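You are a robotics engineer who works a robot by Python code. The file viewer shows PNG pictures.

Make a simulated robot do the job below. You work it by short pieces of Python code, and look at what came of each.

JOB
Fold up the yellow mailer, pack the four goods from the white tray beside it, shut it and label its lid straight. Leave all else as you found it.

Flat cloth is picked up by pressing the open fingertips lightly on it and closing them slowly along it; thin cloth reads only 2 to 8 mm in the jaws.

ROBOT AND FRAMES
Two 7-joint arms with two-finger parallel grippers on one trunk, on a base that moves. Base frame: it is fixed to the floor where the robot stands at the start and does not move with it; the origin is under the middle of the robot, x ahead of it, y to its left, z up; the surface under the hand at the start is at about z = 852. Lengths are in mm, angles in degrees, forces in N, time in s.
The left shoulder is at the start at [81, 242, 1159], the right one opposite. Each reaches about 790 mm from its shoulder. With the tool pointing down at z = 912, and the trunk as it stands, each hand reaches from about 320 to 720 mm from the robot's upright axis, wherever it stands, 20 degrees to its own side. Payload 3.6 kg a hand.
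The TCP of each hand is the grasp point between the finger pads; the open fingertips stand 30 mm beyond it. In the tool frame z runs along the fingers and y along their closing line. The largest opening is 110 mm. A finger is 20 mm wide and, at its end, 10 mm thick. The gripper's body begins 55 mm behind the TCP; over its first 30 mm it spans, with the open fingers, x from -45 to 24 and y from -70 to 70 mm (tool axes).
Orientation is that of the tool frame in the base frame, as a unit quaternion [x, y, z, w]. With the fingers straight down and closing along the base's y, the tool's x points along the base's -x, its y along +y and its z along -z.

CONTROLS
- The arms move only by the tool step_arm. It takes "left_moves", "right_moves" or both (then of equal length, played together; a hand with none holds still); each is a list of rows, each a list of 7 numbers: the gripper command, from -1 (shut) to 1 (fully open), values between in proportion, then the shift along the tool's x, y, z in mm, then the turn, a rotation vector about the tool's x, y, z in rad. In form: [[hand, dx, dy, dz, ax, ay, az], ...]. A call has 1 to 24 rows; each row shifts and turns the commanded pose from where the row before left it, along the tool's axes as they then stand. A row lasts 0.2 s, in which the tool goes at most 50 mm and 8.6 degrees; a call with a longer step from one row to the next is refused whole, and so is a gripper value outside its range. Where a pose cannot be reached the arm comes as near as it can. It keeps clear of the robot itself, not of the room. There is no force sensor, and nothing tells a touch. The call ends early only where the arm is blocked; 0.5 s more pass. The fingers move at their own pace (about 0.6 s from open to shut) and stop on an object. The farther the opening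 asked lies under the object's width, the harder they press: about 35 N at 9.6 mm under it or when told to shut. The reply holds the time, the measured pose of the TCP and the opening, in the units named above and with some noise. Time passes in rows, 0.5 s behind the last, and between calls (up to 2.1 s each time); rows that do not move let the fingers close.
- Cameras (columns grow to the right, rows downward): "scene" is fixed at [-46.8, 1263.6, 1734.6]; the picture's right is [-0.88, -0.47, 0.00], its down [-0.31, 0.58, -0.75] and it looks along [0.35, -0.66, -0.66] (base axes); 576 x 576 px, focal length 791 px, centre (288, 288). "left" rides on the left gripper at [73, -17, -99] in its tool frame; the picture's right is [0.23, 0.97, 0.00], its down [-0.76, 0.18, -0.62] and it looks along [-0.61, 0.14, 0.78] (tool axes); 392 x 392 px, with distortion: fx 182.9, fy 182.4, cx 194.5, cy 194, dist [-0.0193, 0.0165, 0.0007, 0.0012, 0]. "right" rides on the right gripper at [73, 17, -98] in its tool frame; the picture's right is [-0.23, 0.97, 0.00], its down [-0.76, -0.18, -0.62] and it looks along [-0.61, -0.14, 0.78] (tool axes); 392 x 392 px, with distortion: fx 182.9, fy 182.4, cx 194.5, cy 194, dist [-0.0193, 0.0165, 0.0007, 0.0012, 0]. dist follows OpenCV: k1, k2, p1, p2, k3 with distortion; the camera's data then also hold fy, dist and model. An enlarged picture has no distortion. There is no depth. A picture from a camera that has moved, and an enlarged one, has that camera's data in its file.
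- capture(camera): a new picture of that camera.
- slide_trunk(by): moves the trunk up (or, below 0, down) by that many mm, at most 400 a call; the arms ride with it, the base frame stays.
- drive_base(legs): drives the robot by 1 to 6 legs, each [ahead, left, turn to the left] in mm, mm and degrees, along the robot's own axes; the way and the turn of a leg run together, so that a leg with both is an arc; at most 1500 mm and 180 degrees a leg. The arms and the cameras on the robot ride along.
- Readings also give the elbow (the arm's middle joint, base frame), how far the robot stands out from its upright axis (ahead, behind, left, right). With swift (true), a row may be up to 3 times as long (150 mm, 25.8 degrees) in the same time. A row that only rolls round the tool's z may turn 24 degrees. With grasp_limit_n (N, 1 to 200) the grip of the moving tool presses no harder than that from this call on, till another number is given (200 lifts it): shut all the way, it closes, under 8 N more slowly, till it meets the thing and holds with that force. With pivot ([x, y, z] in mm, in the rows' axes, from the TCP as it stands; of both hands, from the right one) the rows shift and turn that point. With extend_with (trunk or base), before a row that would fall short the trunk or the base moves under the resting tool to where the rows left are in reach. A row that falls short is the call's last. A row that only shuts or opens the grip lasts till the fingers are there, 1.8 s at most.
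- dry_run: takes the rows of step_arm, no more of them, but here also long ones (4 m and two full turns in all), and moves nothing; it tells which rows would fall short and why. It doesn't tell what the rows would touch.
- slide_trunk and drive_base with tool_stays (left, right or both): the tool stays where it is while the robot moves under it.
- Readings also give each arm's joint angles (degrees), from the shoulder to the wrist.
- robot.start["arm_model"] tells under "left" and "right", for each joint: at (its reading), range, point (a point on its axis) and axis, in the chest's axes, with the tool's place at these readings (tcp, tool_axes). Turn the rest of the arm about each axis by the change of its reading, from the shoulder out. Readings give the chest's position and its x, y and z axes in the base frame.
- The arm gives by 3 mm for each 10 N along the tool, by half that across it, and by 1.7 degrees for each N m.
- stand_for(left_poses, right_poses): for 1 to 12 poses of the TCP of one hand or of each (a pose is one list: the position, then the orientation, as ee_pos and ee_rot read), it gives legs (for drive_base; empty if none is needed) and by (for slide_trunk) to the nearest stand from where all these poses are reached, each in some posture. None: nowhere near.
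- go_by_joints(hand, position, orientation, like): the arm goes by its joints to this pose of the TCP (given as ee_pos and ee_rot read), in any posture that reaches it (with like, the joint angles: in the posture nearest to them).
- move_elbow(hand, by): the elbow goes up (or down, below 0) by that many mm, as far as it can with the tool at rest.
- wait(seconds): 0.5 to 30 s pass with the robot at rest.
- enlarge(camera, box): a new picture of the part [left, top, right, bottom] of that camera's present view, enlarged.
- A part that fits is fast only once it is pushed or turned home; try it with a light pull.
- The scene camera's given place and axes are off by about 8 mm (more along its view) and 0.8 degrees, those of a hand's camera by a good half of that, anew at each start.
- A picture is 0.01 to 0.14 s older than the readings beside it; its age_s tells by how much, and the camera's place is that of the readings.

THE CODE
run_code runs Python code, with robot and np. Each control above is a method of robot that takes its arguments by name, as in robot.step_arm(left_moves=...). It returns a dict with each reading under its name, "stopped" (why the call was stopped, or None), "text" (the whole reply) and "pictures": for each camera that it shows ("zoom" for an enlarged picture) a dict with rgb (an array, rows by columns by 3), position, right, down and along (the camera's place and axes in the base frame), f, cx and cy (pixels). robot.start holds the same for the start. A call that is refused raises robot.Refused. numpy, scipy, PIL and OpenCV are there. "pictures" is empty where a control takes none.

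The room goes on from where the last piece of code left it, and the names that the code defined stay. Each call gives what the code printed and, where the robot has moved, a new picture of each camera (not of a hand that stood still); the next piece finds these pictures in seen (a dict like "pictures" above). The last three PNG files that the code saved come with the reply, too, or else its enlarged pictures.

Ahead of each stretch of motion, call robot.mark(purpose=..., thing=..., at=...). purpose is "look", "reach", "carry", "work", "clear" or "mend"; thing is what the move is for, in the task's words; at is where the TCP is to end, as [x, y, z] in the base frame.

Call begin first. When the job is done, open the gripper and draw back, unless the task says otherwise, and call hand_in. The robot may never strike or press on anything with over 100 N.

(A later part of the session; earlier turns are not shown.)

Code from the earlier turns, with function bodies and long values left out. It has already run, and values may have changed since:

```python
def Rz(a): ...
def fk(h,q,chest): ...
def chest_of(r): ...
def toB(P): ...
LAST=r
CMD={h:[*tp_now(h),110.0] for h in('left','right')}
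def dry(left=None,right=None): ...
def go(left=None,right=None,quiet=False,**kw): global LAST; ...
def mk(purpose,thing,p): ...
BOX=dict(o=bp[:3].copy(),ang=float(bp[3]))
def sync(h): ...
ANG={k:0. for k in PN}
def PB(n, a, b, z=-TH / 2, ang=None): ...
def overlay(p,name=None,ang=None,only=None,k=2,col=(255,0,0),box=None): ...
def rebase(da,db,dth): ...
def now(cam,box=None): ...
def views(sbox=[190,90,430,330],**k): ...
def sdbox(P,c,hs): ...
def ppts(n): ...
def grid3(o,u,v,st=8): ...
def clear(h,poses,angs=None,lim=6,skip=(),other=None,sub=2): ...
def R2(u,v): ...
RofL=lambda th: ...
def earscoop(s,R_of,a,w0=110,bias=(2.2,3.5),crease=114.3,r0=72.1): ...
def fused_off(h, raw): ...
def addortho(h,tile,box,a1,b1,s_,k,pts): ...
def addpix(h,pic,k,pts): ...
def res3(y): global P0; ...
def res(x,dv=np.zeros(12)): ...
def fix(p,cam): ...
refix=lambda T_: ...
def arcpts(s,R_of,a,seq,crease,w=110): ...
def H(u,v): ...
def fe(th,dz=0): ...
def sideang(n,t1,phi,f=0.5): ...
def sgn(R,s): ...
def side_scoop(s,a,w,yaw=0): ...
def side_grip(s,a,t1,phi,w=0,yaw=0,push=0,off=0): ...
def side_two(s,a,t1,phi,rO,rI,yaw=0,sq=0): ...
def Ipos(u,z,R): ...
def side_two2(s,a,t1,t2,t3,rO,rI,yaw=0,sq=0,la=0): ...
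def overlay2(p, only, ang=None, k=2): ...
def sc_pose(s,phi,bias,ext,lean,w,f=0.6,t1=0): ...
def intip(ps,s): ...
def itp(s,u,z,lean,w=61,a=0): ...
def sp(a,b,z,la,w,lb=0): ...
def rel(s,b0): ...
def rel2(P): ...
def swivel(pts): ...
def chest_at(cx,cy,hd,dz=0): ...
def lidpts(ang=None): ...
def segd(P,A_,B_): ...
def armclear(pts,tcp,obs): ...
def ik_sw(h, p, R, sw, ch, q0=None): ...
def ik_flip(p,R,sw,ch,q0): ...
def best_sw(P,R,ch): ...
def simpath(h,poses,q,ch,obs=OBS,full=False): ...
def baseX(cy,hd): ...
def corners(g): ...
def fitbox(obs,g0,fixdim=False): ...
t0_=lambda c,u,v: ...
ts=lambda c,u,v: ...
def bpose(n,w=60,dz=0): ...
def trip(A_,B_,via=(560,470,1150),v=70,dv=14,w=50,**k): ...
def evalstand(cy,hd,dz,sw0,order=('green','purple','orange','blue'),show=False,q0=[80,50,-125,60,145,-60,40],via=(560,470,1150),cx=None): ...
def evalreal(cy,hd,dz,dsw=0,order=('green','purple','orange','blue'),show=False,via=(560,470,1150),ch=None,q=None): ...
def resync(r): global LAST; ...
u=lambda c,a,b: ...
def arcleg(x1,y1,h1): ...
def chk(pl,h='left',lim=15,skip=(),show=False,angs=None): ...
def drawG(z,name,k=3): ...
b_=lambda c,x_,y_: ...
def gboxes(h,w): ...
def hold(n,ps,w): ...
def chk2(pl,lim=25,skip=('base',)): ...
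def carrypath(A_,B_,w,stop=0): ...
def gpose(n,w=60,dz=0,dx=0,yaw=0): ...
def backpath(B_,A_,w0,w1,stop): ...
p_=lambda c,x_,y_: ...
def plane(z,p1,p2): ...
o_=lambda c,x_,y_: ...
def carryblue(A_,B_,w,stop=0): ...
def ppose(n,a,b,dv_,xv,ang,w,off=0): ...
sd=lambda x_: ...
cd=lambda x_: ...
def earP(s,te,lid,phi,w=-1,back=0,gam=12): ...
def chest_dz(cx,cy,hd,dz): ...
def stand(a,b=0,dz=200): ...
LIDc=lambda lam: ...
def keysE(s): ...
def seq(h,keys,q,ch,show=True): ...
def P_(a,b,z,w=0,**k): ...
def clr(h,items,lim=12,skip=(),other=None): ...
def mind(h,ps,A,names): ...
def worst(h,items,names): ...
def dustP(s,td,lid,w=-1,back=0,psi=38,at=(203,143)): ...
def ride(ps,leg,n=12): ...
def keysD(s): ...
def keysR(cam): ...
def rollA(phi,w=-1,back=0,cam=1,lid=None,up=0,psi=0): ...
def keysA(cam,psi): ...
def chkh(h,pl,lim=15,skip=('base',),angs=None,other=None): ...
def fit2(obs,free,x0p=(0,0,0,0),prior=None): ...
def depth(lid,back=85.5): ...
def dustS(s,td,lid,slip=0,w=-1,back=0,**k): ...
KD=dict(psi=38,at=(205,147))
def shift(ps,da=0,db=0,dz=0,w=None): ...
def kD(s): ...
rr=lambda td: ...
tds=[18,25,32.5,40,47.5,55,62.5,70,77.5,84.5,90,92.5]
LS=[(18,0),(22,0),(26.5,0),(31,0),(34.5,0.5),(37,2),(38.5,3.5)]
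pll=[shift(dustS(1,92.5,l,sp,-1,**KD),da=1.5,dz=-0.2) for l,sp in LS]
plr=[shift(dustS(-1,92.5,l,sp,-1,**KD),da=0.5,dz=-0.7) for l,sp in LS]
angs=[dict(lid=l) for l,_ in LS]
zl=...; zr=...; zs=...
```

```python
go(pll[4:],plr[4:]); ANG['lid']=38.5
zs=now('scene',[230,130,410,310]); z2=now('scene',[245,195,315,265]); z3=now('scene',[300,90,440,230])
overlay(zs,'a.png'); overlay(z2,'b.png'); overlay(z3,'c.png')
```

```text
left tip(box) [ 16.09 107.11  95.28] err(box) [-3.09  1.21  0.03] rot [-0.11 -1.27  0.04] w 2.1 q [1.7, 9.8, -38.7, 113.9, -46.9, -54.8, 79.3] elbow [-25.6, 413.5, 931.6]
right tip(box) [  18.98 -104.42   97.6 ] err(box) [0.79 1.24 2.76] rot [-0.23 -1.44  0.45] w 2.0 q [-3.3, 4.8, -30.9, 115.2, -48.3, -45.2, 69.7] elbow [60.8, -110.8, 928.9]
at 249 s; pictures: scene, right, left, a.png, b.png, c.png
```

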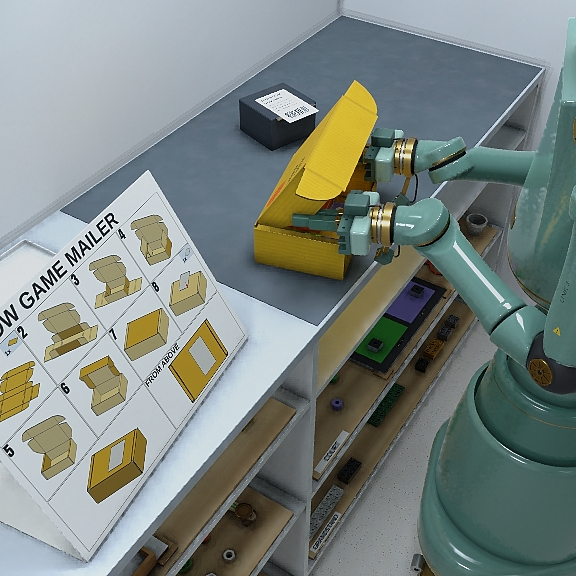

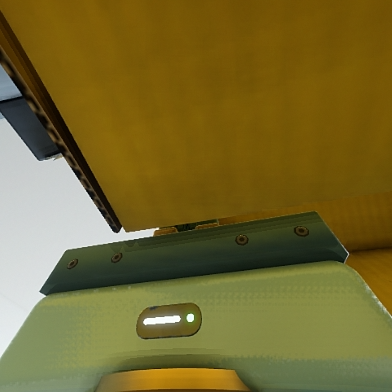

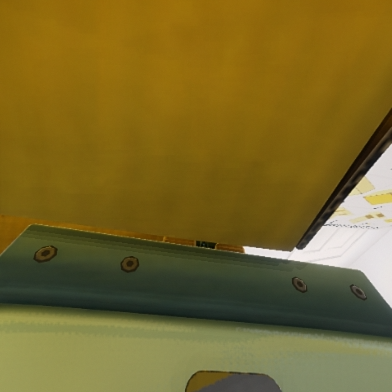

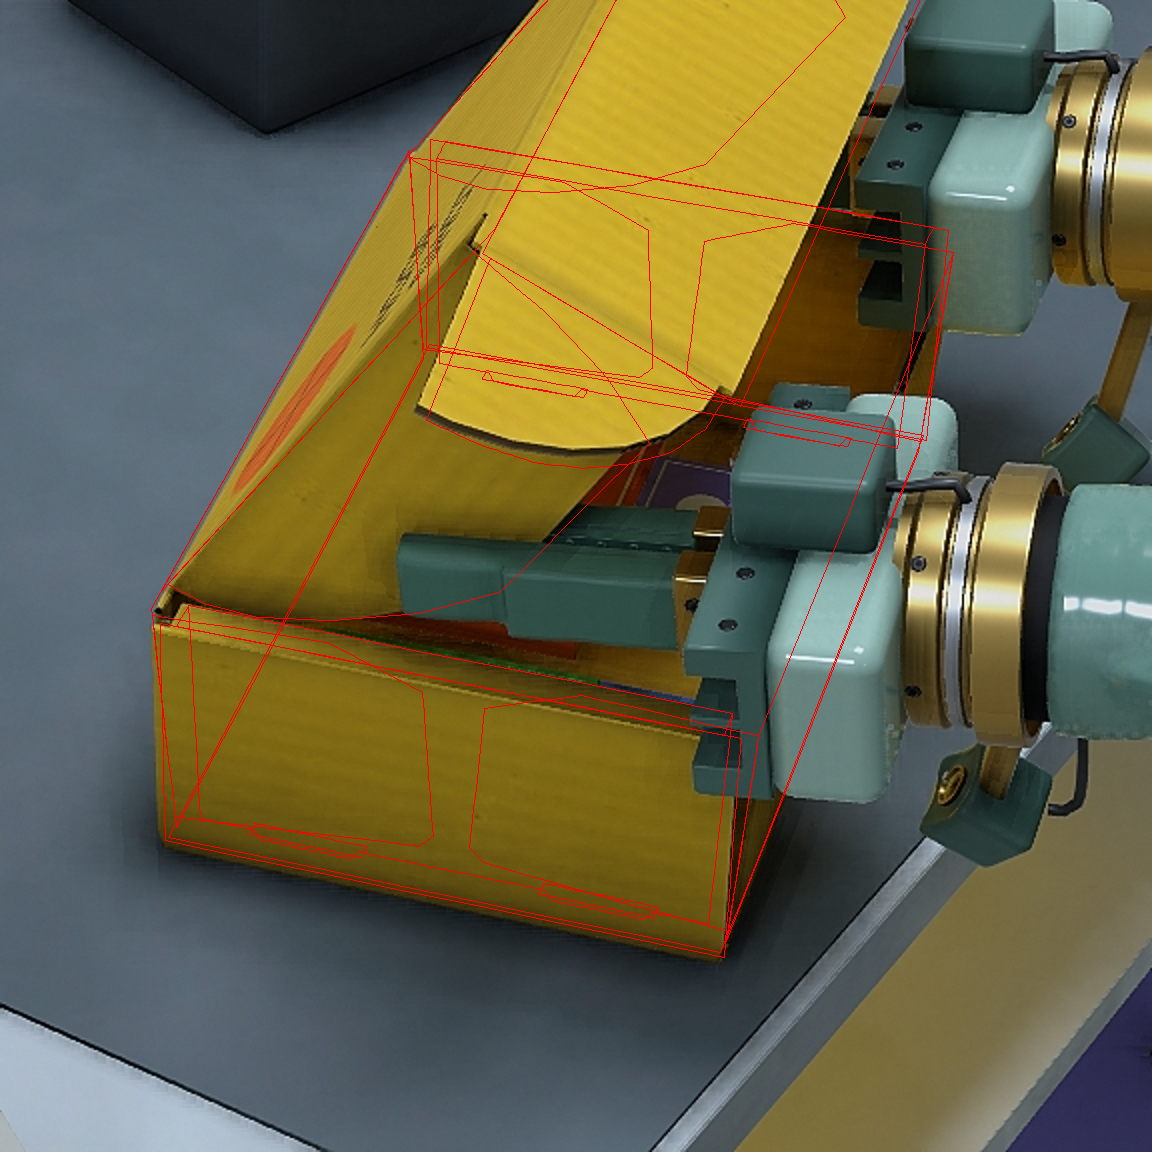

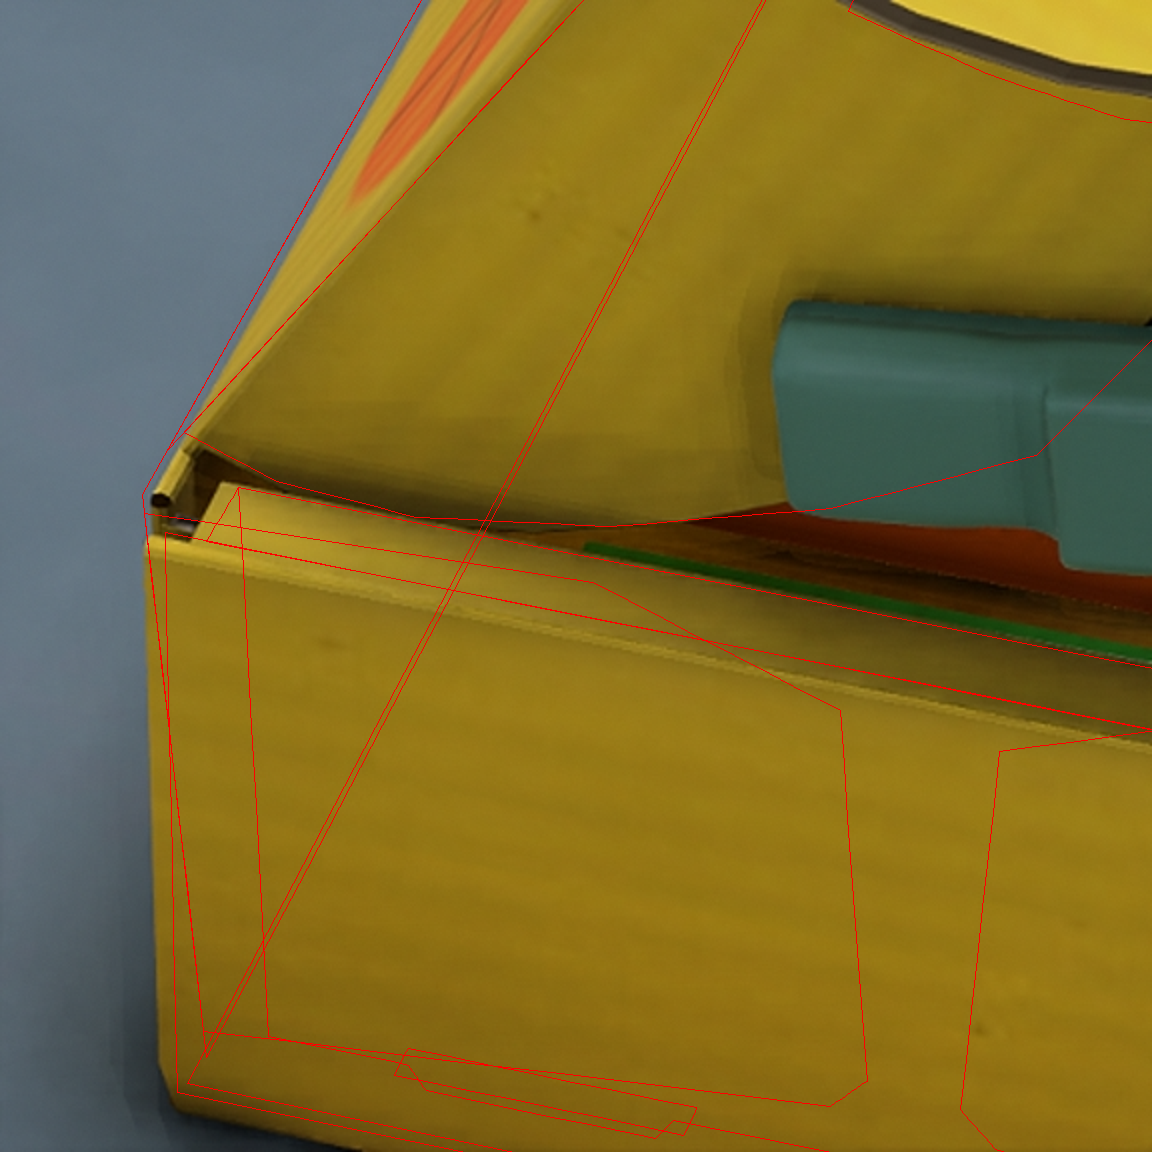

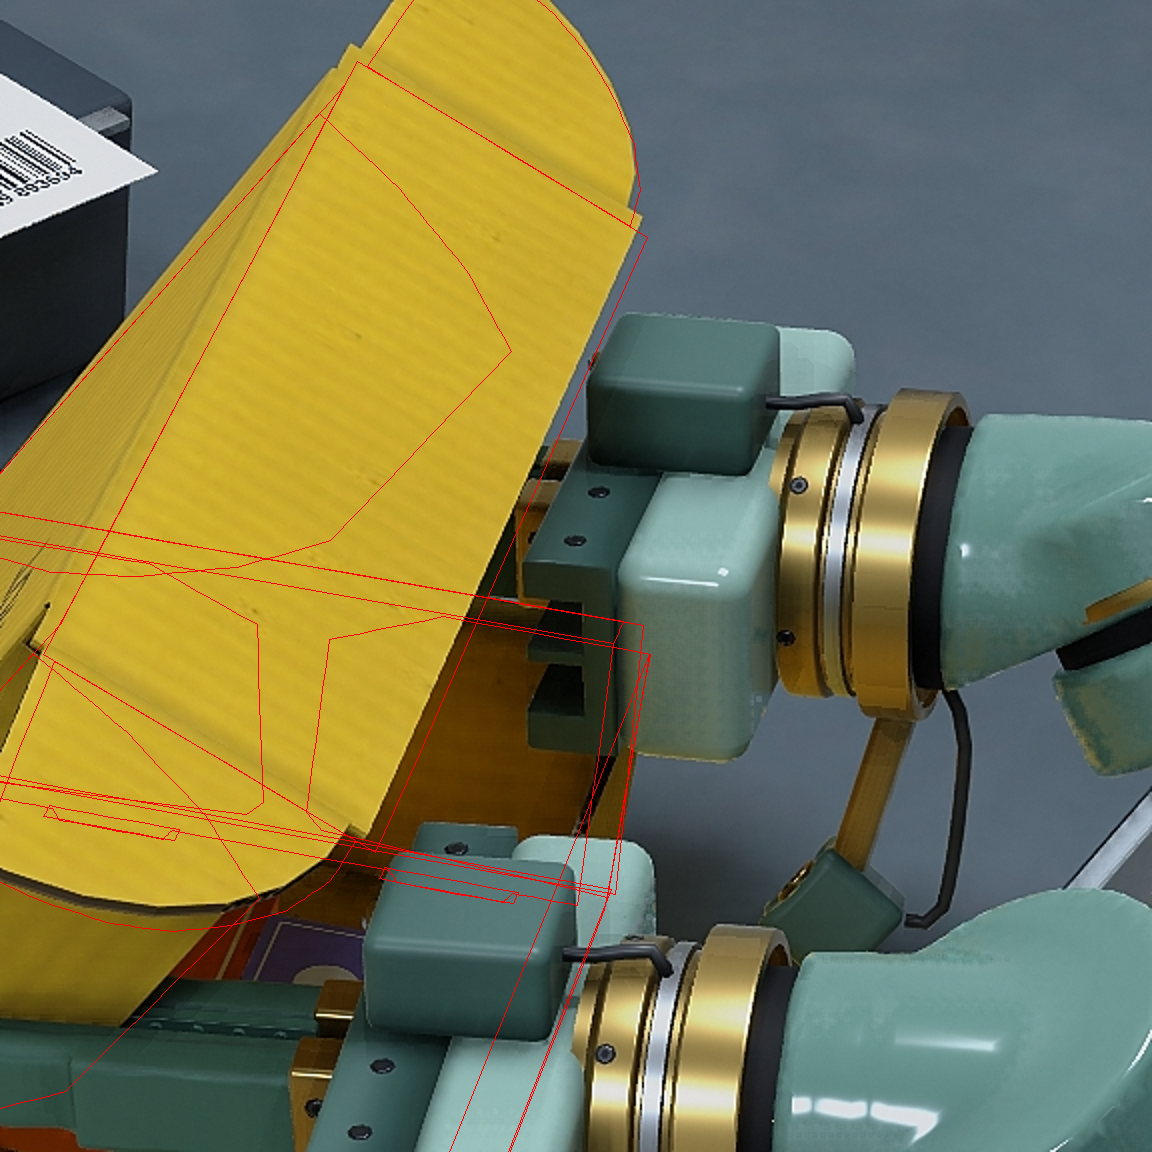

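```python
LS=[(38.5,3.7),(38.5,3.7),(40,5.7),(41.5,7.7)]
pll=[shift(dustS(1,92.5,l,sp,-1,**KD),da=2,dz=0.8 if i>1 else -0.2) for i,(l,sp) in enumerate(LS)]; plr=[shift(dustS(-1,92.5,l,sp,-1,**KD),da=0.5,dz=-0.5) for l,sp in LS]
angs=[dict(lid=l) for l,_ in LS]
print(worst('left',list(zip(pll,angs)),['stripL','flap','bench']),worst('right',list(zip(plr,angs)),['stripR','flap','bench']))
go(pll[1:],plr[1:],grasp_limit_n=8); ANG['lid']=41.5
zs=now('scene',[230,130,410,310]); z2=now('scene',[245,195,315,265])
overlay(zs,'a.png'); overlay(z2,'b.png')
```

```text
{'stripL': (7, 'body'), 'flap': (8, 'motor'), 'bench': (13, 'cam')} {'stripR': (6, 'body'), 'flap': (10, 'motor'), 'bench': (10, 'cam')}
left tip(box) [ 16.47 106.84  90.06] err(box) [-1.88  1.06 -1.28] rot [ 0.02 -0.31 -0.19] w 2.8 q [1.9, 9.6, -38.4, 114.2, -43.2, -55.8, 76.7] elbow [-24.3, 414.2, 932.3]
right tip(box) [  16.76 -104.61   89.91] err(box) [-0.12  1.13 -0.37] rot [ 0.24 -0.78  0.25] w 2.6 q [-3.7, 4.5, -30.7, 115.3, -45.9, -46.3, 68.4] elbow [59.2, -108.1, 932.1]
at 251 s; pictures: scene, right, left, a.png, b.png
```

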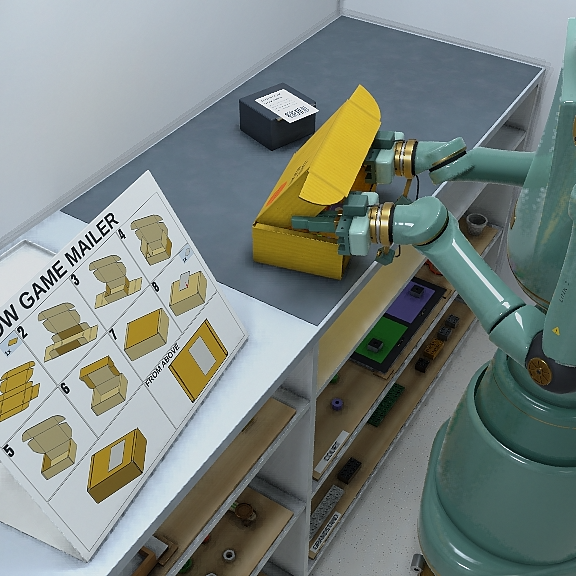

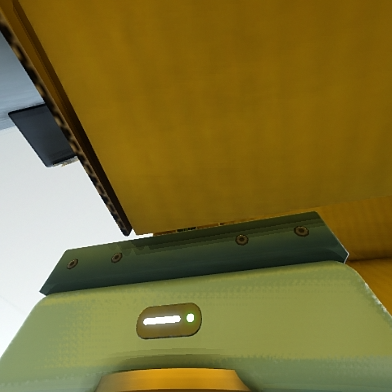

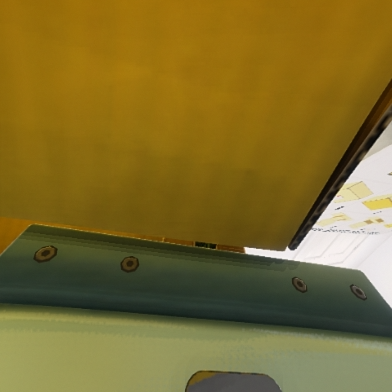

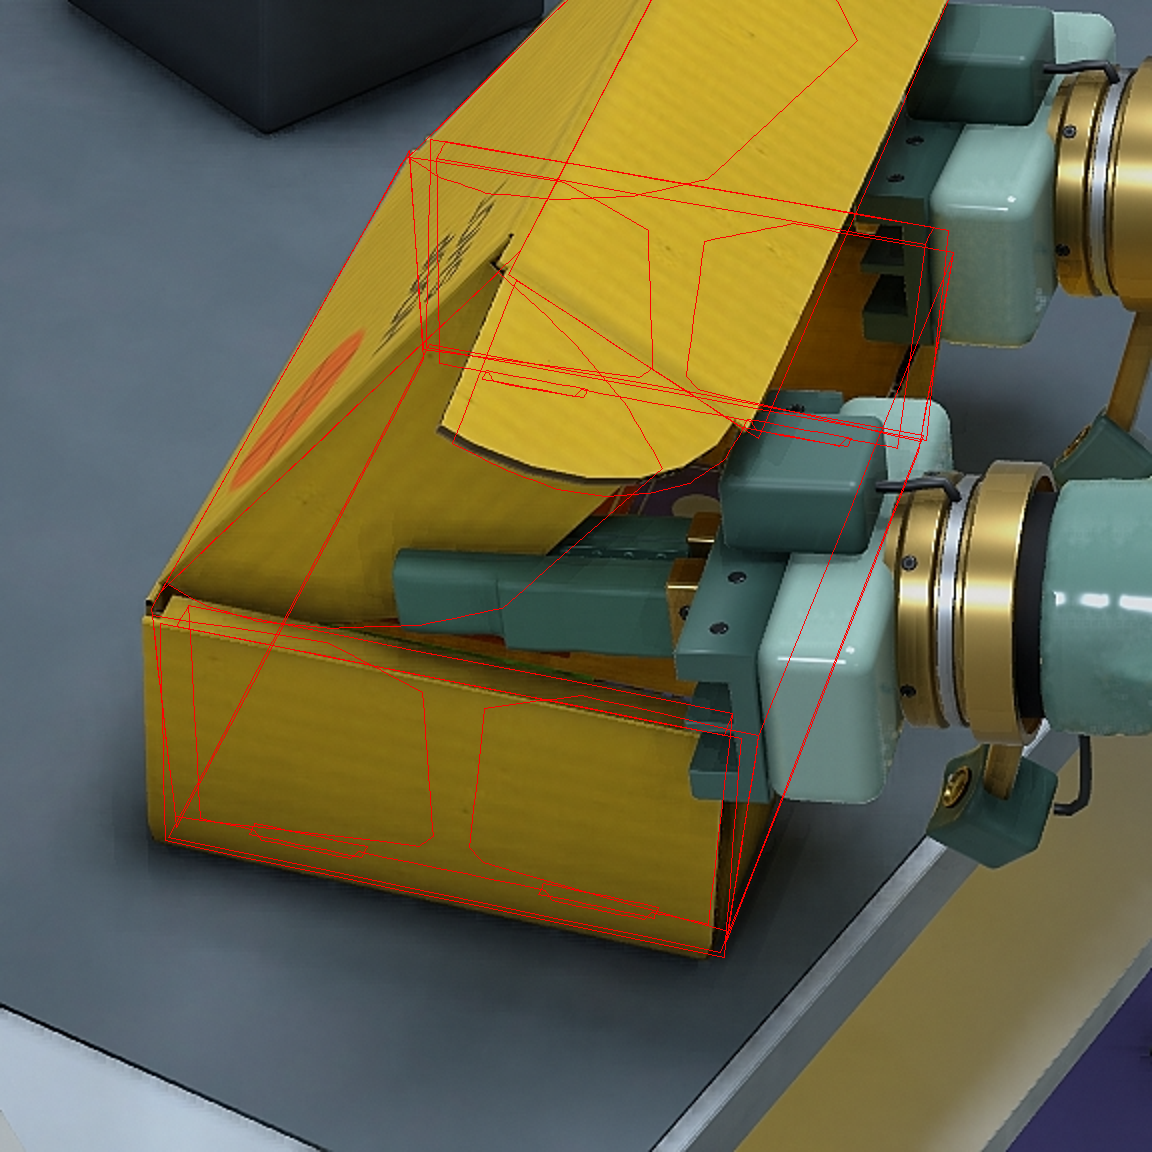

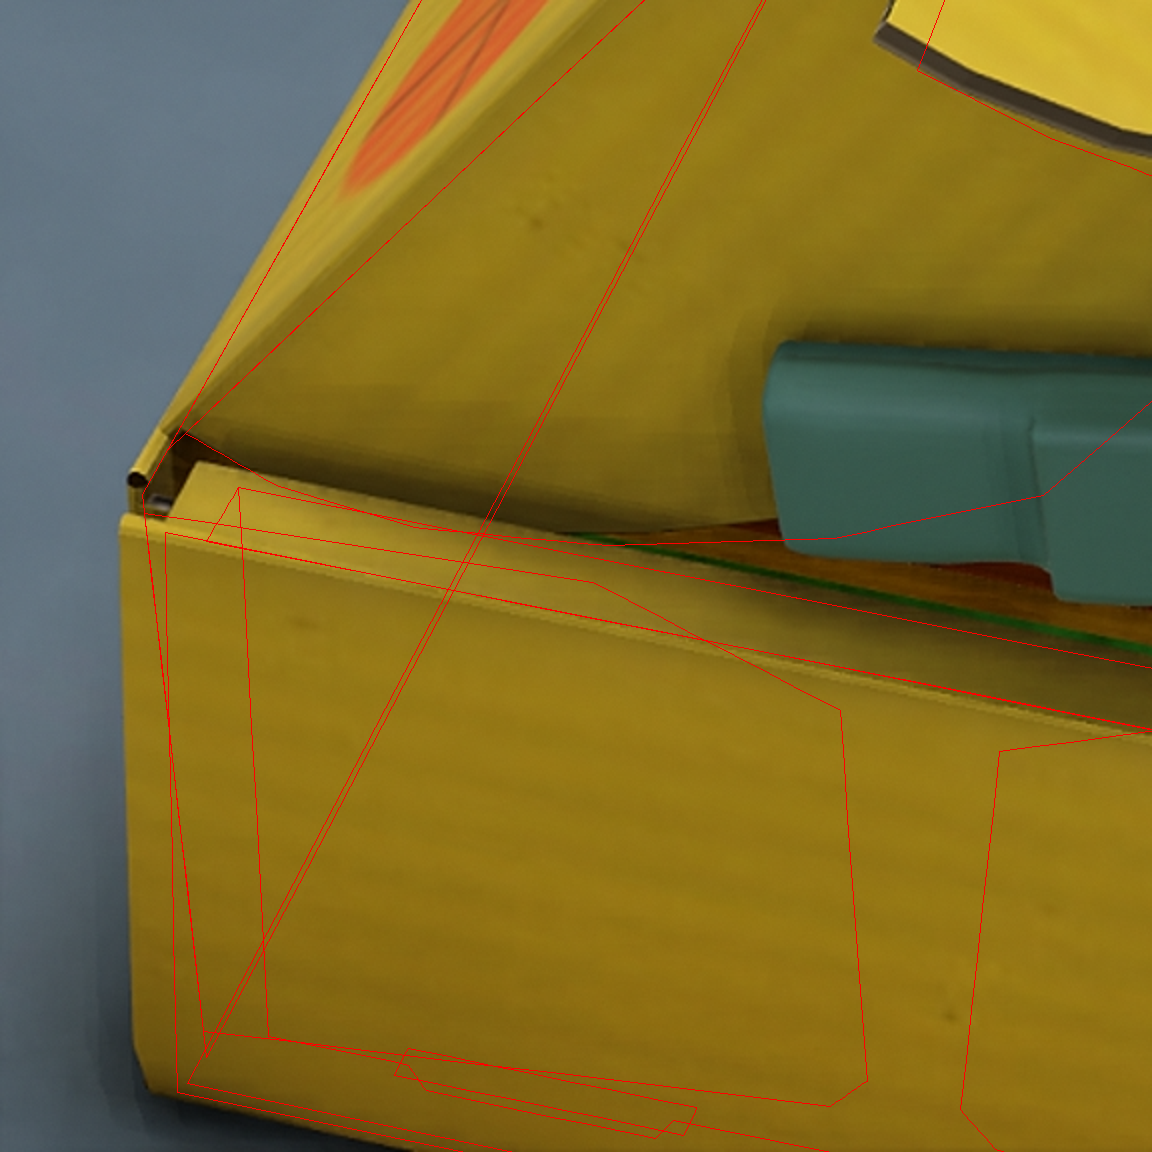

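```python
rebase(3.5,0,0); ANG['lid']=40
def eA(te,lid,phi): return dict(cherryL=te,cherryR=te,lid=lid,flap=phi)
EK=[(0,40,80),(0,43,60),(20,46,50),(45,52,40),(70,60,28),(90,68,18),(90,LIDc(19),13),(90,LIDc(10),17),(90,LIDc(3),27)]
for gam in (12,20):
    print('gam',gam)
    for te,lid,phi in EK:
        A=eA(te,lid,phi); out=[]
        for h,s_ in(('left',1),('right',-1)):
            ps=earP(s_,te,lid,phi,-1,0,gam); S='L' if s_>0 else 'R'
            w_=worst(h,[(ps,A)],['bench','front','outer'+S,'flap','dust'+S,'board']); out.append({k:'%d%s'%(v[0],v[1][:3]) for k,v in w_.items() if v[0]<45})
        Rb=Rz(-BOX['ang'])@ps[1]
        print((te,round(lid),phi),'tip',toB(ps[0]+ps[1]@[0,0,30]).round(),'dir',Rb[:,2].round(2),'wrist',toB(ps[0]-ps[1]@[0,0,190]).round(),'eartip',PB('cherryL',310.5,184.3,ang=dict(ANG,**A)).round(),out)
print('base',toB(np.array([*LAST['robot x, y, heading'][:2],0])))
```

```text
gam 12
(0, 40, 80) tip [ -44. -147.  181.] dir [ 0.88 -0.21  0.42] wrist [-238. -101.   88.] eartip [-14. 184. 195.] [{'front': '14bod', 'outerL': '13bod', 'flap': '10sha', 'dustL': '30sha'}, {'front': '14bod', 'outerR': '13bod', 'flap': '10sha', 'dustR': '30sha'}]
(0, 43, 60) tip [ -53. -147.  187.] dir [ 0.97 -0.21  0.14] wrist [-266. -101.  155.] eartip [-21. 184. 192.] [{'flap': '10sha', 'dustL': '37tip'}, {'flap': '10sha', 'dustR': '37tip'}]
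(20, 46, 50) tip [ -60. -145.  176.] dir [ 0.98 -0.2  -0.05] wrist [-275. -102.  186.] eartip [-27. 180. 165.] [{'flap': '10sha', 'dustL': '35tip'}, {'flap': '10sha', 'dustR': '35tip'}]
(45, 52, 40) tip [ -73. -139.  157.] dir [ 0.97 -0.15 -0.19] wrist [-286. -106.  199.] eartip [-41. 165. 130.] [{'flap': '10sha', 'dustL': '33tip'}, {'flap': '10sha', 'dustR': '33tip'}]
(70, 60, 28) tip [ -88. -128.  137.] dir [ 0.95 -0.07 -0.3 ] wrist [-297. -113.  204.] eartip [-60. 141.  98.] [{'flap': '10sha', 'dustL': '35tip'}, {'flap': '10sha', 'dustR': '35tip'}]
(90, 68, 18) tip [-100. -118.  118.] dir [ 0.94 -0.   -0.35] wrist [-306. -118.  195.] eartip [-73. 118.  76.] [{'outerL': '44tip', 'flap': '10sha', 'dustL': '39tip'}, {'outerR': '44tip', 'flap': '10sha', 'dustR': '39tip'}]
(90, 76, 13) tip [-107. -118.   97.] dir [ 0.95 -0.   -0.31] wrist [-316. -118.  165.] eartip [-78. 118.  57.] [{'front': '34tip', 'outerL': '35tip', 'flap': '10sha', 'dustL': '41tip'}, {'front': '34tip', 'outerR': '35tip', 'flap': '10sha', 'dustR': '41tip'}]
(90, 84, 17) tip [-106. -118.   65.] dir [ 1.   -0.   -0.09] wrist [-326. -118.   84.] eartip [-70. 118.  32.] [{'front': '24tip', 'outerL': '27tip', 'flap': '10sha', 'dustL': '39tip'}, {'front': '24tip', 'outerR': '27tip', 'flap': '10sha', 'dustR': '39tip'}]
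(90, 92, 27) tip [ -97. -118.   37.] dir [ 0.98 -0.    0.21] wrist [-312. -118.   -9.] eartip [-52. 118.  16.] [{'bench': '27sha', 'front': '16tip', 'outerL': '17tip', 'flap': '10sha', 'dustL': '34tip'}, {'bench': '-4bod', 'front': '16tip', 'outerR': '17tip', 'flap': '10sha', 'dustR': '34tip'}]
gam 20
(0, 40, 80) tip [ -44. -147.  181.] dir [ 0.85 -0.34  0.4 ] wrist [-230.  -72.   92.] eartip [-14. 184. 195.] [{'front': '14bod', 'outerL': '13bod', 'flap': '4sha', 'dustL': '27sha'}, {'front': '14bod', 'outerR': '13bod', 'flap': '4sha', 'dustR': '27sha'}]
(0, 43, 60) tip [ -53. -147.  187.] dir [ 0.93 -0.34  0.14] wrist [-258.  -72.  156.] eartip [-21. 184. 192.] [{'flap': '4sha', 'dustL': '37tip'}, {'flap': '4sha', 'dustR': '37tip'}]
(20, 46, 50) tip [ -60. -145.  176.] dir [ 0.94 -0.32 -0.09] wrist [-267.  -75.  197.] eartip [-27. 180. 165.] [{'flap': '4sha', 'dustL': '34tip'}, {'flap': '4sha', 'dustR': '34tip'}]
(45, 52, 40) tip [ -73. -139.  157.] dir [ 0.93 -0.24 -0.28] wrist [-277.  -85.  220.] eartip [-41. 165. 130.] [{'flap': '4sha', 'dustL': '32tip'}, {'flap': '4sha', 'dustR': '32tip'}]
(70, 60, 28) tip [ -88. -128.  137.] dir [ 0.9  -0.12 -0.43] wrist [-285. -102.  230.] eartip [-60. 141.  98.] [{'flap': '4sha', 'dustL': '34tip'}, {'flap': '4sha', 'dustR': '34tip'}]
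(90, 68, 18) tip [-100. -118.  118.] dir [ 0.88 -0.   -0.48] wrist [-293. -118.  223.] eartip [-73. 118.  76.] [{'flap': '4sha', 'dustL': '38tip'}, {'flap': '4sha', 'dustR': '38tip'}]
(90, 76, 13) tip [-107. -118.   97.] dir [ 0.9  -0.   -0.44] wrist [-305. -118.  194.] eartip [-78. 118.  57.] [{'front': '35tip', 'outerL': '36tip', 'flap': '4sha', 'dustL': '40tip'}, {'front': '35tip', 'outerR': '36tip', 'flap': '4sha', 'dustR': '40tip'}]
(90, 84, 17) tip [-106. -118.   65.] dir [ 0.97 -0.   -0.22] wrist [-321. -118.  114.] eartip [-70. 118.  32.] [{'front': '23tip', 'outerL': '26tip', 'flap': '4sha', 'dustL': '38tip'}, {'front': '23tip', 'outerR': '26tip', 'flap': '4sha', 'dustR': '38tip'}]
(90, 92, 27) tip [ -97. -118.   37.] dir [1.   0.   0.07] wrist [-317. -118.   22.] eartip [-52. 118.  16.] [{'bench': '30tip', 'front': '17tip', 'outerL': '18tip', 'flap': '4sha', 'dustL': '33tip'}, {'bench': '10bod', 'front': '17tip', 'outerR': '18tip', 'flap': '4sha', 'dustR': '33tip'}]
base [-480.6    3.1 -855.3]
at 251 s; pictures: none, as the robot has not moved
```

```python
GAM=16
def kE(s,gam=GAM): return [('pre',earP(s,0,40,80,back=42,gam=gam)),('E0',earP(s,0,40,80,gam=gam))]+[('' if i not in(2,4,5,7) else 'E%d'%i,earP(s,*k,gam=gam)) for i,k in enumerate([(0,43,60),(20,46,50),(45,52,40),(70,60,28),(90,68,18),(90,LIDc(19),13),(90,LIDc(10),17),(90,LIDc(4),25)])]+[('out',earP(s,90,LIDc(4),25,back=35,gam=gam))]
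ch=chest_of(LAST)
for back in (90,130,170):
    chb=(ch[0]-Rz(12)@np.array([back,0,0]),ch[1])
    print('== back',back)
    for h,s_ in(('left',1),('right',-1)):
        q0=np.array(LAST[h+'_joint angles'],float)
        q0=simpath(h,[(CMD[h][0]-CMD[h][1]@[0,0,25],CMD[h][1],0)],q0,ch)[0][4]
        seq(h,kE(s_),q0,chb)
```

```text
== back 90
l pre e 0.0 [ 14.  13. -51.  99. -76. -83.  37.] elbow [-456.  297.   83.] wrist [-271.   75.   72.] board 268 min|j6| 60 dq 3
l E0 e 0.0 [ 18.  14. -49.  98. -73. -79.  35.] elbow [-430.  300.   90.] wrist [-234.   86.   89.] board 241 min|j6| 78 dq 2
l E2 e 0.0 [  5.   1. -33. 125. -28. -75.  15.] elbow [-497.  234.   74.] wrist [-282.   96.  209.] board 251 min|j6| 74 dq 9
l E4 e 0.0 [ -6. -10. -23. 130. -11. -67.  31.] elbow [-552.  183.   82.] wrist [-300.  118.  209.] board 295 min|j6| 67 dq 2
l E5 e 0.0 [ -9.  -6. -24. 127. -17. -58.  34.] elbow [-571.  199.   82.] wrist [-311.  118.  180.] board 298 min|j6| 58 dq 0
l E7 e 0.8 [-16. -20.  -5.  99. -22.  19.  -9.] elbow [-595.  135.  105.] wrist [-319.  118.   22.] board 267 min|j6| 2 dq 45
l out e 0.0 [-22. -20.  -6. 102. -22.  22. -10.] elbow [-626.  136.  115.] wrist [-353.  118.   19.] board 296 min|j6| 21 dq 0
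r pre e 0.0 [  7.  10. -42. 100. -87. -72.  36.] elbow [-485. -270.   76.] wrist [-271.  -75.   72.] board 414 min|j6| 50 dq 4
r E0 e 0.0 [ 12.  10. -39.  99. -84. -68.  33.] elbow [-457. -271.   80.] wrist [-234.  -86.   90.] board 411 min|j6| 68 dq 2
r E2 e 0.0 [ -1.  -8. -25. 126. -31. -64.   2.] elbow [-525. -183.   78.] wrist [-282.  -96.  209.] board 418 min|j6| 62 dq 11
r E4 e 0.0 [-10. -19. -16. 131.  -8. -61.  16.] elbow [-567. -128.   98.] wrist [-300. -118.  209.] board 449 min|j6| 61 dq 3
r E5 e 0.0 [-14. -16. -17. 129. -12. -51.  17.] elbow [-587. -144.   97.] wrist [-311. -118.  180.] board 459 min|j6| 51 dq 0
r E7 e 0.2 [-16. -21.  -3. 100. -29.  19.  -2.] elbow [-595. -124.  106.] wrist [-318. -118.   22.] board 439 min|j6| 2 dq 21
r out e 0.0 [-22. -21.  -4. 103. -29.  22.  -3.] elbow [-626. -124.  117.] wrist [-353. -118.   19.] board 459 min|j6| 22 dq 0
== back 130
l pre e 0.0 [ 19.  12. -50.  92. -75. -81.  39.] elbow [-466.  288.   90.] wrist [-271.   75.   72.] board 268 min|j6| 60 dq 3
l E0 e 0.0 [ 24.  12. -48.  90. -72. -77.  37.] elbow [-440.  290.   99.] wrist [-234.   86.   89.] board 241 min|j6| 77 dq 2
l E2 e 0.0 [ 11.  -0. -30. 118. -26. -73.  14.] elbow [-502.  230.   78.] wrist [-282.   96.  209.] board 251 min|j6| 73 dq 10
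l E4 e 0.0 [  1. -11. -20. 123.  -8. -67.  30.] elbow [-553.  176.   81.] wrist [-300.  118.  209.] board 295 min|j6| 67 dq 2
l E5 e 0.0 [ -2.  -8. -21. 121. -13. -58.  32.] elbow [-572.  191.   79.] wrist [-311.  118.  180.] board 298 min|j6| 58 dq 0
l E7 e 1.1 [ -8. -21.  -3.  94. -22.  17.  -8.] elbow [-598.  133.   97.] wrist [-318.  118.   22.] board 267 min|j6| 0 dq 54
l out e 0.0 [-15. -21.  -4.  98. -23.  19.  -8.] elbow [-630.  134.  103.] wrist [-353.  118.   19.] board 296 min|j6| 19 dq 0
r pre e 0.0 [ 13.   8. -41.  94. -85. -71.  37.] elbow [-491. -263.   81.] wrist [-271.  -75.   72.] board 415 min|j6| 50 dq 4
r E0 e 0.0 [ 18.   8. -39.  91. -83. -67.  35.] elbow [-463. -264.   88.] wrist [-234.  -86.   90.] board 411 min|j6| 67 dq 2
r E2 e 0.0 [  6.  -9. -22. 119. -29. -63.   1.] elbow [-527. -180.   80.] wrist [-282.  -96.  209.] board 418 min|j6| 61 dq 12
r E4 e 0.0 [ -2. -21. -12. 124.  -6. -62.  15.] elbow [-566. -122.   96.] wrist [-300. -118.  209.] board 449 min|j6| 61 dq 3
r E5 e 0.0 [ -6. -18. -13. 122. -10. -53.  16.] elbow [-586. -137.   92.] wrist [-311. -118.  180.] board 459 min|j6| 52 dq 0
r E7 e 0.2 [ -9. -21.  -1.  95. -28.  17.  -2.] elbow [-598. -126.   97.] wrist [-318. -119.   22.] board 440 min|j6| 0 dq 19
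r out e 0.0 [-15. -21.  -2.  99. -28.  19.  -2.] elbow [-630. -125.  104.] wrist [-353. -118.   19.] board 459 min|j6| 19 dq 0
== back 170
l pre e 0.0 [ 25.  10. -50.  84. -74. -79.  41.] elbow [-476.  277.   99.] wrist [-271.   75.   72.] board 268 min|j6| 60 dq 3
l E0 e 0.0 [ 30.  10. -48.  81. -72. -75.  40.] elbow [-450.  278.  111.] wrist [-234.   86.   90.] board 241 min|j6| 75 dq 2
l E2 e 0.0 [ 17.  -1. -29. 110. -24. -71.  15.] elbow [-509.  227.   86.] wrist [-282.   96.  209.] board 251 min|j6| 70 dq 10
l E4 e 0.0 [  8. -12. -17. 116.  -6. -66.  29.] elbow [-556.  173.   84.] wrist [-300.  118.  209.] board 295 min|j6| 66 dq 2
l E5 e 0.0 [  5.  -9. -18. 114. -11. -58.  31.] elbow [-574.  186.   80.] wrist [-311.  118.  180.] board 298 min|j6| 57 dq 0
l E7 e 0.1 [ -1. -21.  -0.  87. -21.  16.  -8.] elbow [-598.  134.   94.] wrist [-318.  118.   22.] board 267 min|j6| 1 dq 52
l out e 0.0 [ -7. -21.  -2.  92. -21.  17.  -8.] elbow [-632.  134.   96.] wrist [-353.  118.   19.] board 296 min|j6| 17 dq 0
r pre e 0.0 [ 20.   7. -40.  86. -84. -70.  39.] elbow [-497. -254.   89.] wrist [-271.  -75.   72.] board 415 min|j6| 50 dq 3
r E0 e 0.0 [ 25.   7. -39.  82. -82. -67.  38.] elbow [-470. -255.   99.] wrist [-234.  -86.   90.] board 411 min|j6| 66 dq 2
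r E2 e 0.1 [ 13.  -9. -20. 112. -27. -62.   2.] elbow [-530. -179.   86.] wrist [-282.  -96.  209.] board 418 min|j6| 59 dq 12
r E4 e 0.0 [  5. -21.  -9. 117.  -5. -62.  15.] elbow [-567. -122.   97.] wrist [-300. -118.  209.] board 449 min|j6| 61 dq 3
r E5 e 0.0 [  2. -18. -10. 115.  -8. -53.  15.] elbow [-586. -134.   91.] wrist [-311. -118.  180.] board 459 min|j6| 52 dq 0
r E7 e 0.2 [ -1. -21.   2.  88. -27.  16.  -2.] elbow [-599. -127.   94.] wrist [-318. -119.   22.] board 440 min|j6| 1 dq 18
r out e 0.0 [ -7. -21.  -0.  93. -27.  18.  -2.] elbow [-632. -126.   96.] wrist [-353. -118.   19.] board 459 min|j6| 17 dq 0
at 251 s; pictures: none, as the robot has not moved
```

```python
x0,y0,h0=LAST['robot x, y, heading']
for back,dz in ((120,83),(120,0),(150,-60)):
    P0=np.array([x0,y0,0])-Rz(12)@np.array([back,0,0]); chb=chest_dz(P0[0],P0[1],12,dz)
    print('== back',back,'dz',dz)
    for h,s_ in(('left',1),):
        q0=np.array(LAST[h+'_joint angles'],float); K=kE(s_)
        q1=seq(h,K[:1],q0,chb,show=False); p,R,pts,_=fk(h,q1,chb); sw0=swivel(pts)
        for dsw in (0,-20,-35):
            q,c,pts=ik_sw(h,p,R,sw0+dsw,chb,q1); print(' swivel',round(sw0+dsw),'elbow',toB(pts[3]).round())
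            seq(h,[(nm if nm in('E4','E5','E7') else '',ps) for nm,ps in K[1:]],q,chb)
```

```text
== back 120 dz 83
 swivel 156 elbow [-463.  291.   88.]
l E4 e 0.0 [ -1. -10. -21. 126.  -8. -67.  30.] elbow [-553.  178.   81.] wrist [-300.  118.  209.] board 241 min|j6| 67 dq 10
l E5 e 0.0 [ -4.  -7. -22. 124. -14. -58.  33.] elbow [-572.  193.   80.] wrist [-311.  118.  180.] board 298 min|j6| 58 dq 0
l E7 e 0.8 [-10. -20.  -3.  96. -22.  17.  -8.] elbow [-597.  133.   99.] wrist [-319.  118.   22.] board 267 min|j6| 1 dq 41
 swivel 136 elbow [-409.  325.  116.]
l E4 e 0.0 [  9.  10. -34. 126.  -4. -81.  59.] elbow [-503.  279.   79.] wrist [-300.  118.  209.] board 241 min|j6| 80 dq 7
l E5 e 0.0 [  7.  12. -36. 124. -12. -74.  62.] elbow [-519.  293.   79.] wrist [-311.  118.  180.] board 298 min|j6| 73 dq 0
l E7 e 0.2 [  3.  13. -39.  96. -84. -47. 117.] elbow [-541.  295.   79.] wrist [-318.  118.   22.] board 267 min|j6| 46 dq 20
 swivel 121 elbow [-368.  338.  145.]
l E4 e 0.0 [ 21.  23. -48. 126.   3. -91.  80.] elbow [-449.  344.  106.] wrist [-300.  118.  209.] board 241 min|j6| 91 dq 6
l E5 e 0.0 [ 19.  25. -51. 124.  -6. -86.  84.] elbow [-462.  354.  106.] wrist [-311.  118.  180.] board 298 min|j6| 85 dq 0
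l E7 e 0.1 [ 16.  24. -60.  96. -63. -69. 124.] elbow [-479.  346.   99.] wrist [-319.  118.   22.] board 267 min|j6| 68 dq 14
== back 120 dz 0
 swivel 154 elbow [-435.  305.    9.]
l E4 e 0.0 [  6. -21. -22. 138.  -4. -85.  22.] elbow [-515.  122.   15.] wrist [-300.  118.  209.] board 241 min|j6| 78 dq 9
l E5 e 0.0 [  1. -16. -23. 137.  -7. -76.  25.] elbow [-540.  148.    6.] wrist [-311.  118.  180.] board 298 min|j6| 75 dq 0
l E7 e 0.1 [-13. -20. -11. 116. -68.   0.  45.] elbow [-608.  129.   24.] wrist [-318.  118.   22.] board 267 min|j6| 0 dq 26
 swivel 134 elbow [-374.  344.   47.]
l E4 e 0.0 [ 14.  -4. -29. 138.   3. -97.  45.] elbow [-475.  207.   -4.] wrist [-300.  118.  209.] board 241 min|j6| 97 dq 7
l E5 e 0.0 [ 10.   1. -31. 137.  -3. -88.  48.] elbow [-497.  235.   -9.] wrist [-311.  118.  180.] board 298 min|j6| 88 dq 0
l E7 e 0.2 [  0.  12. -35. 116. -68. -43.  90.] elbow [-549.  291.   -5.] wrist [-318.  118.   22.] board 267 min|j6| 43 dq 21
 swivel 119 elbow [-329.  358.   85.]
l E4 e 0.0 [  23.   11.  -38.  138.   12. -108.   67.] elbow [-427.  284.    8.] wrist [-300.  118.  209.] board 241 min|j6| 108 dq 6
l E5 e 0.0 [  21.   16.  -42.  137.    4. -100.   71.] elbow [-444.  310.    8.] wrist [-311.  118.  180.] board 298 min|j6| 100 dq 0
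l E7 e 0.1 [ 16.  27. -56. 116. -53. -69. 105.] elbow [-475.  362.   18.] wrist [-319.  118.   22.] board 267 min|j6| 69 dq 14
== back 150 dz -60
 swivel 151 elbow [-414.  301.  -39.]
l E4 e 0.0 [  23.  -21.  -22.  138.    4. -105.   31.] elbow [-457.  122.  -35.] wrist [-300.  118.  209.] board 241 min|j6| 78 dq 8
l E5 e 0.0 [ 18. -15. -25. 139.   1. -97.  33.] elbow [-482.  152.  -52.] wrist [-311.  118.  180.] board 298 min|j6| 96 dq 0
l E7 e 0.1 [  3.   4. -29. 124. -50. -38.  62.] elbow [-561.  248.  -70.] wrist [-318.  118.   22.] board 267 min|j6| 38 dq 18
 swivel 131 elbow [-358.  343.    7.]
l E4 e 0.0 [  25.  -16.  -23.  138.    7. -109.   37.] elbow [-445.  145.  -40.] wrist [-300.  118.  209.] board 241 min|j6| 100 dq 7
l E5 e 0.0 [  20.  -10.  -27.  139.    3. -100.   40.] elbow [-470.  176.  -56.] wrist [-311.  118.  180.] board 298 min|j6| 100 dq 0
l E7 e 0.2 [  7.  10. -34. 124. -50. -46.  70.] elbow [-542.  279.  -68.] wrist [-318.  118.   22.] board 267 min|j6| 46 dq 18
 swivel 116 elbow [-318.  360.   53.]
l E4 e 0.0 [  32.   -1.  -30.  138.   19. -120.   60.] elbow [-405.  222.  -40.] wrist [-300.  118.  209.] board 241 min|j6| 116 dq 7
l E5 e 0.0 [  29.    5.  -35.  139.   13. -111.   62.] elbow [-424.  255.  -49.] wrist [-311.  118.  180.] board 298 min|j6| 111 dq 0
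l E7 e 0.1 [ 21.  25. -51. 124. -41. -70.  91.] elbow [-473.  355.  -42.] wrist [-319.  118.   22.] board 267 min|j6| 69 dq 15
at 251 s; pictures: none, as the robot has not moved
```

```python
PLS={}
for h in('left','right'):
    p,R,_=CMD[h]; PLS[h]=[(p,R,19),(p-R@[0,0,8]+[0,0,1],R,19),(p-R@[0,0,24]+[0,0,4],R,19),(p-R@[0,0,40]+[0,0,7],R,19),(p-R@[0,0,46]+[0,0,8],R,19)]
    print(worst(h,[(p_,{}) for p_ in PLS[h]],['flap','strip'+h[0].upper(),'bench','front']))
if dry(PLS['left'],PLS['right']):
    mk('clear','yellow mailer (dust flaps)',PLS['left'][-1][0])
    go(PLS['left'],PLS['right'],grasp_limit_n=200)
    V=views([220,60,460,300])
```

```text
{'flap': (12, 'motor'), 'stripL': (7, 'body'), 'bench': (13, 'cam'), 'front': (11, 'body')}
{'flap': (14, 'motor'), 'stripR': (6, 'body'), 'bench': (10, 'cam'), 'front': (10, 'body')}
dry 5 every row is in reach
left tip(box) [-32.03 103.75 103.85] err(box) [-1.43 -0.44 -2.45] rot [ 0.04 -0.28 -0.21] w 18.6 q [-4.7, 11.0, -41.0, 122.4, -45.7, -59.1, 76.3] elbow [-59.2, 411.2, 933.2]
right tip(box) [ -31.59 -102.96  103.2 ] err(box) [ 0.52  1.2  -1.74] rot [ 0.06 -0.18  0.25] w 18.4 q [-11.2, 4.9, -33.0, 123.5, -48.1, -48.5, 66.9] elbow [17.6, -118.1, 935.8]
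at 252 s; pictures: scene, right, left, a.png, b.png, c.png
```

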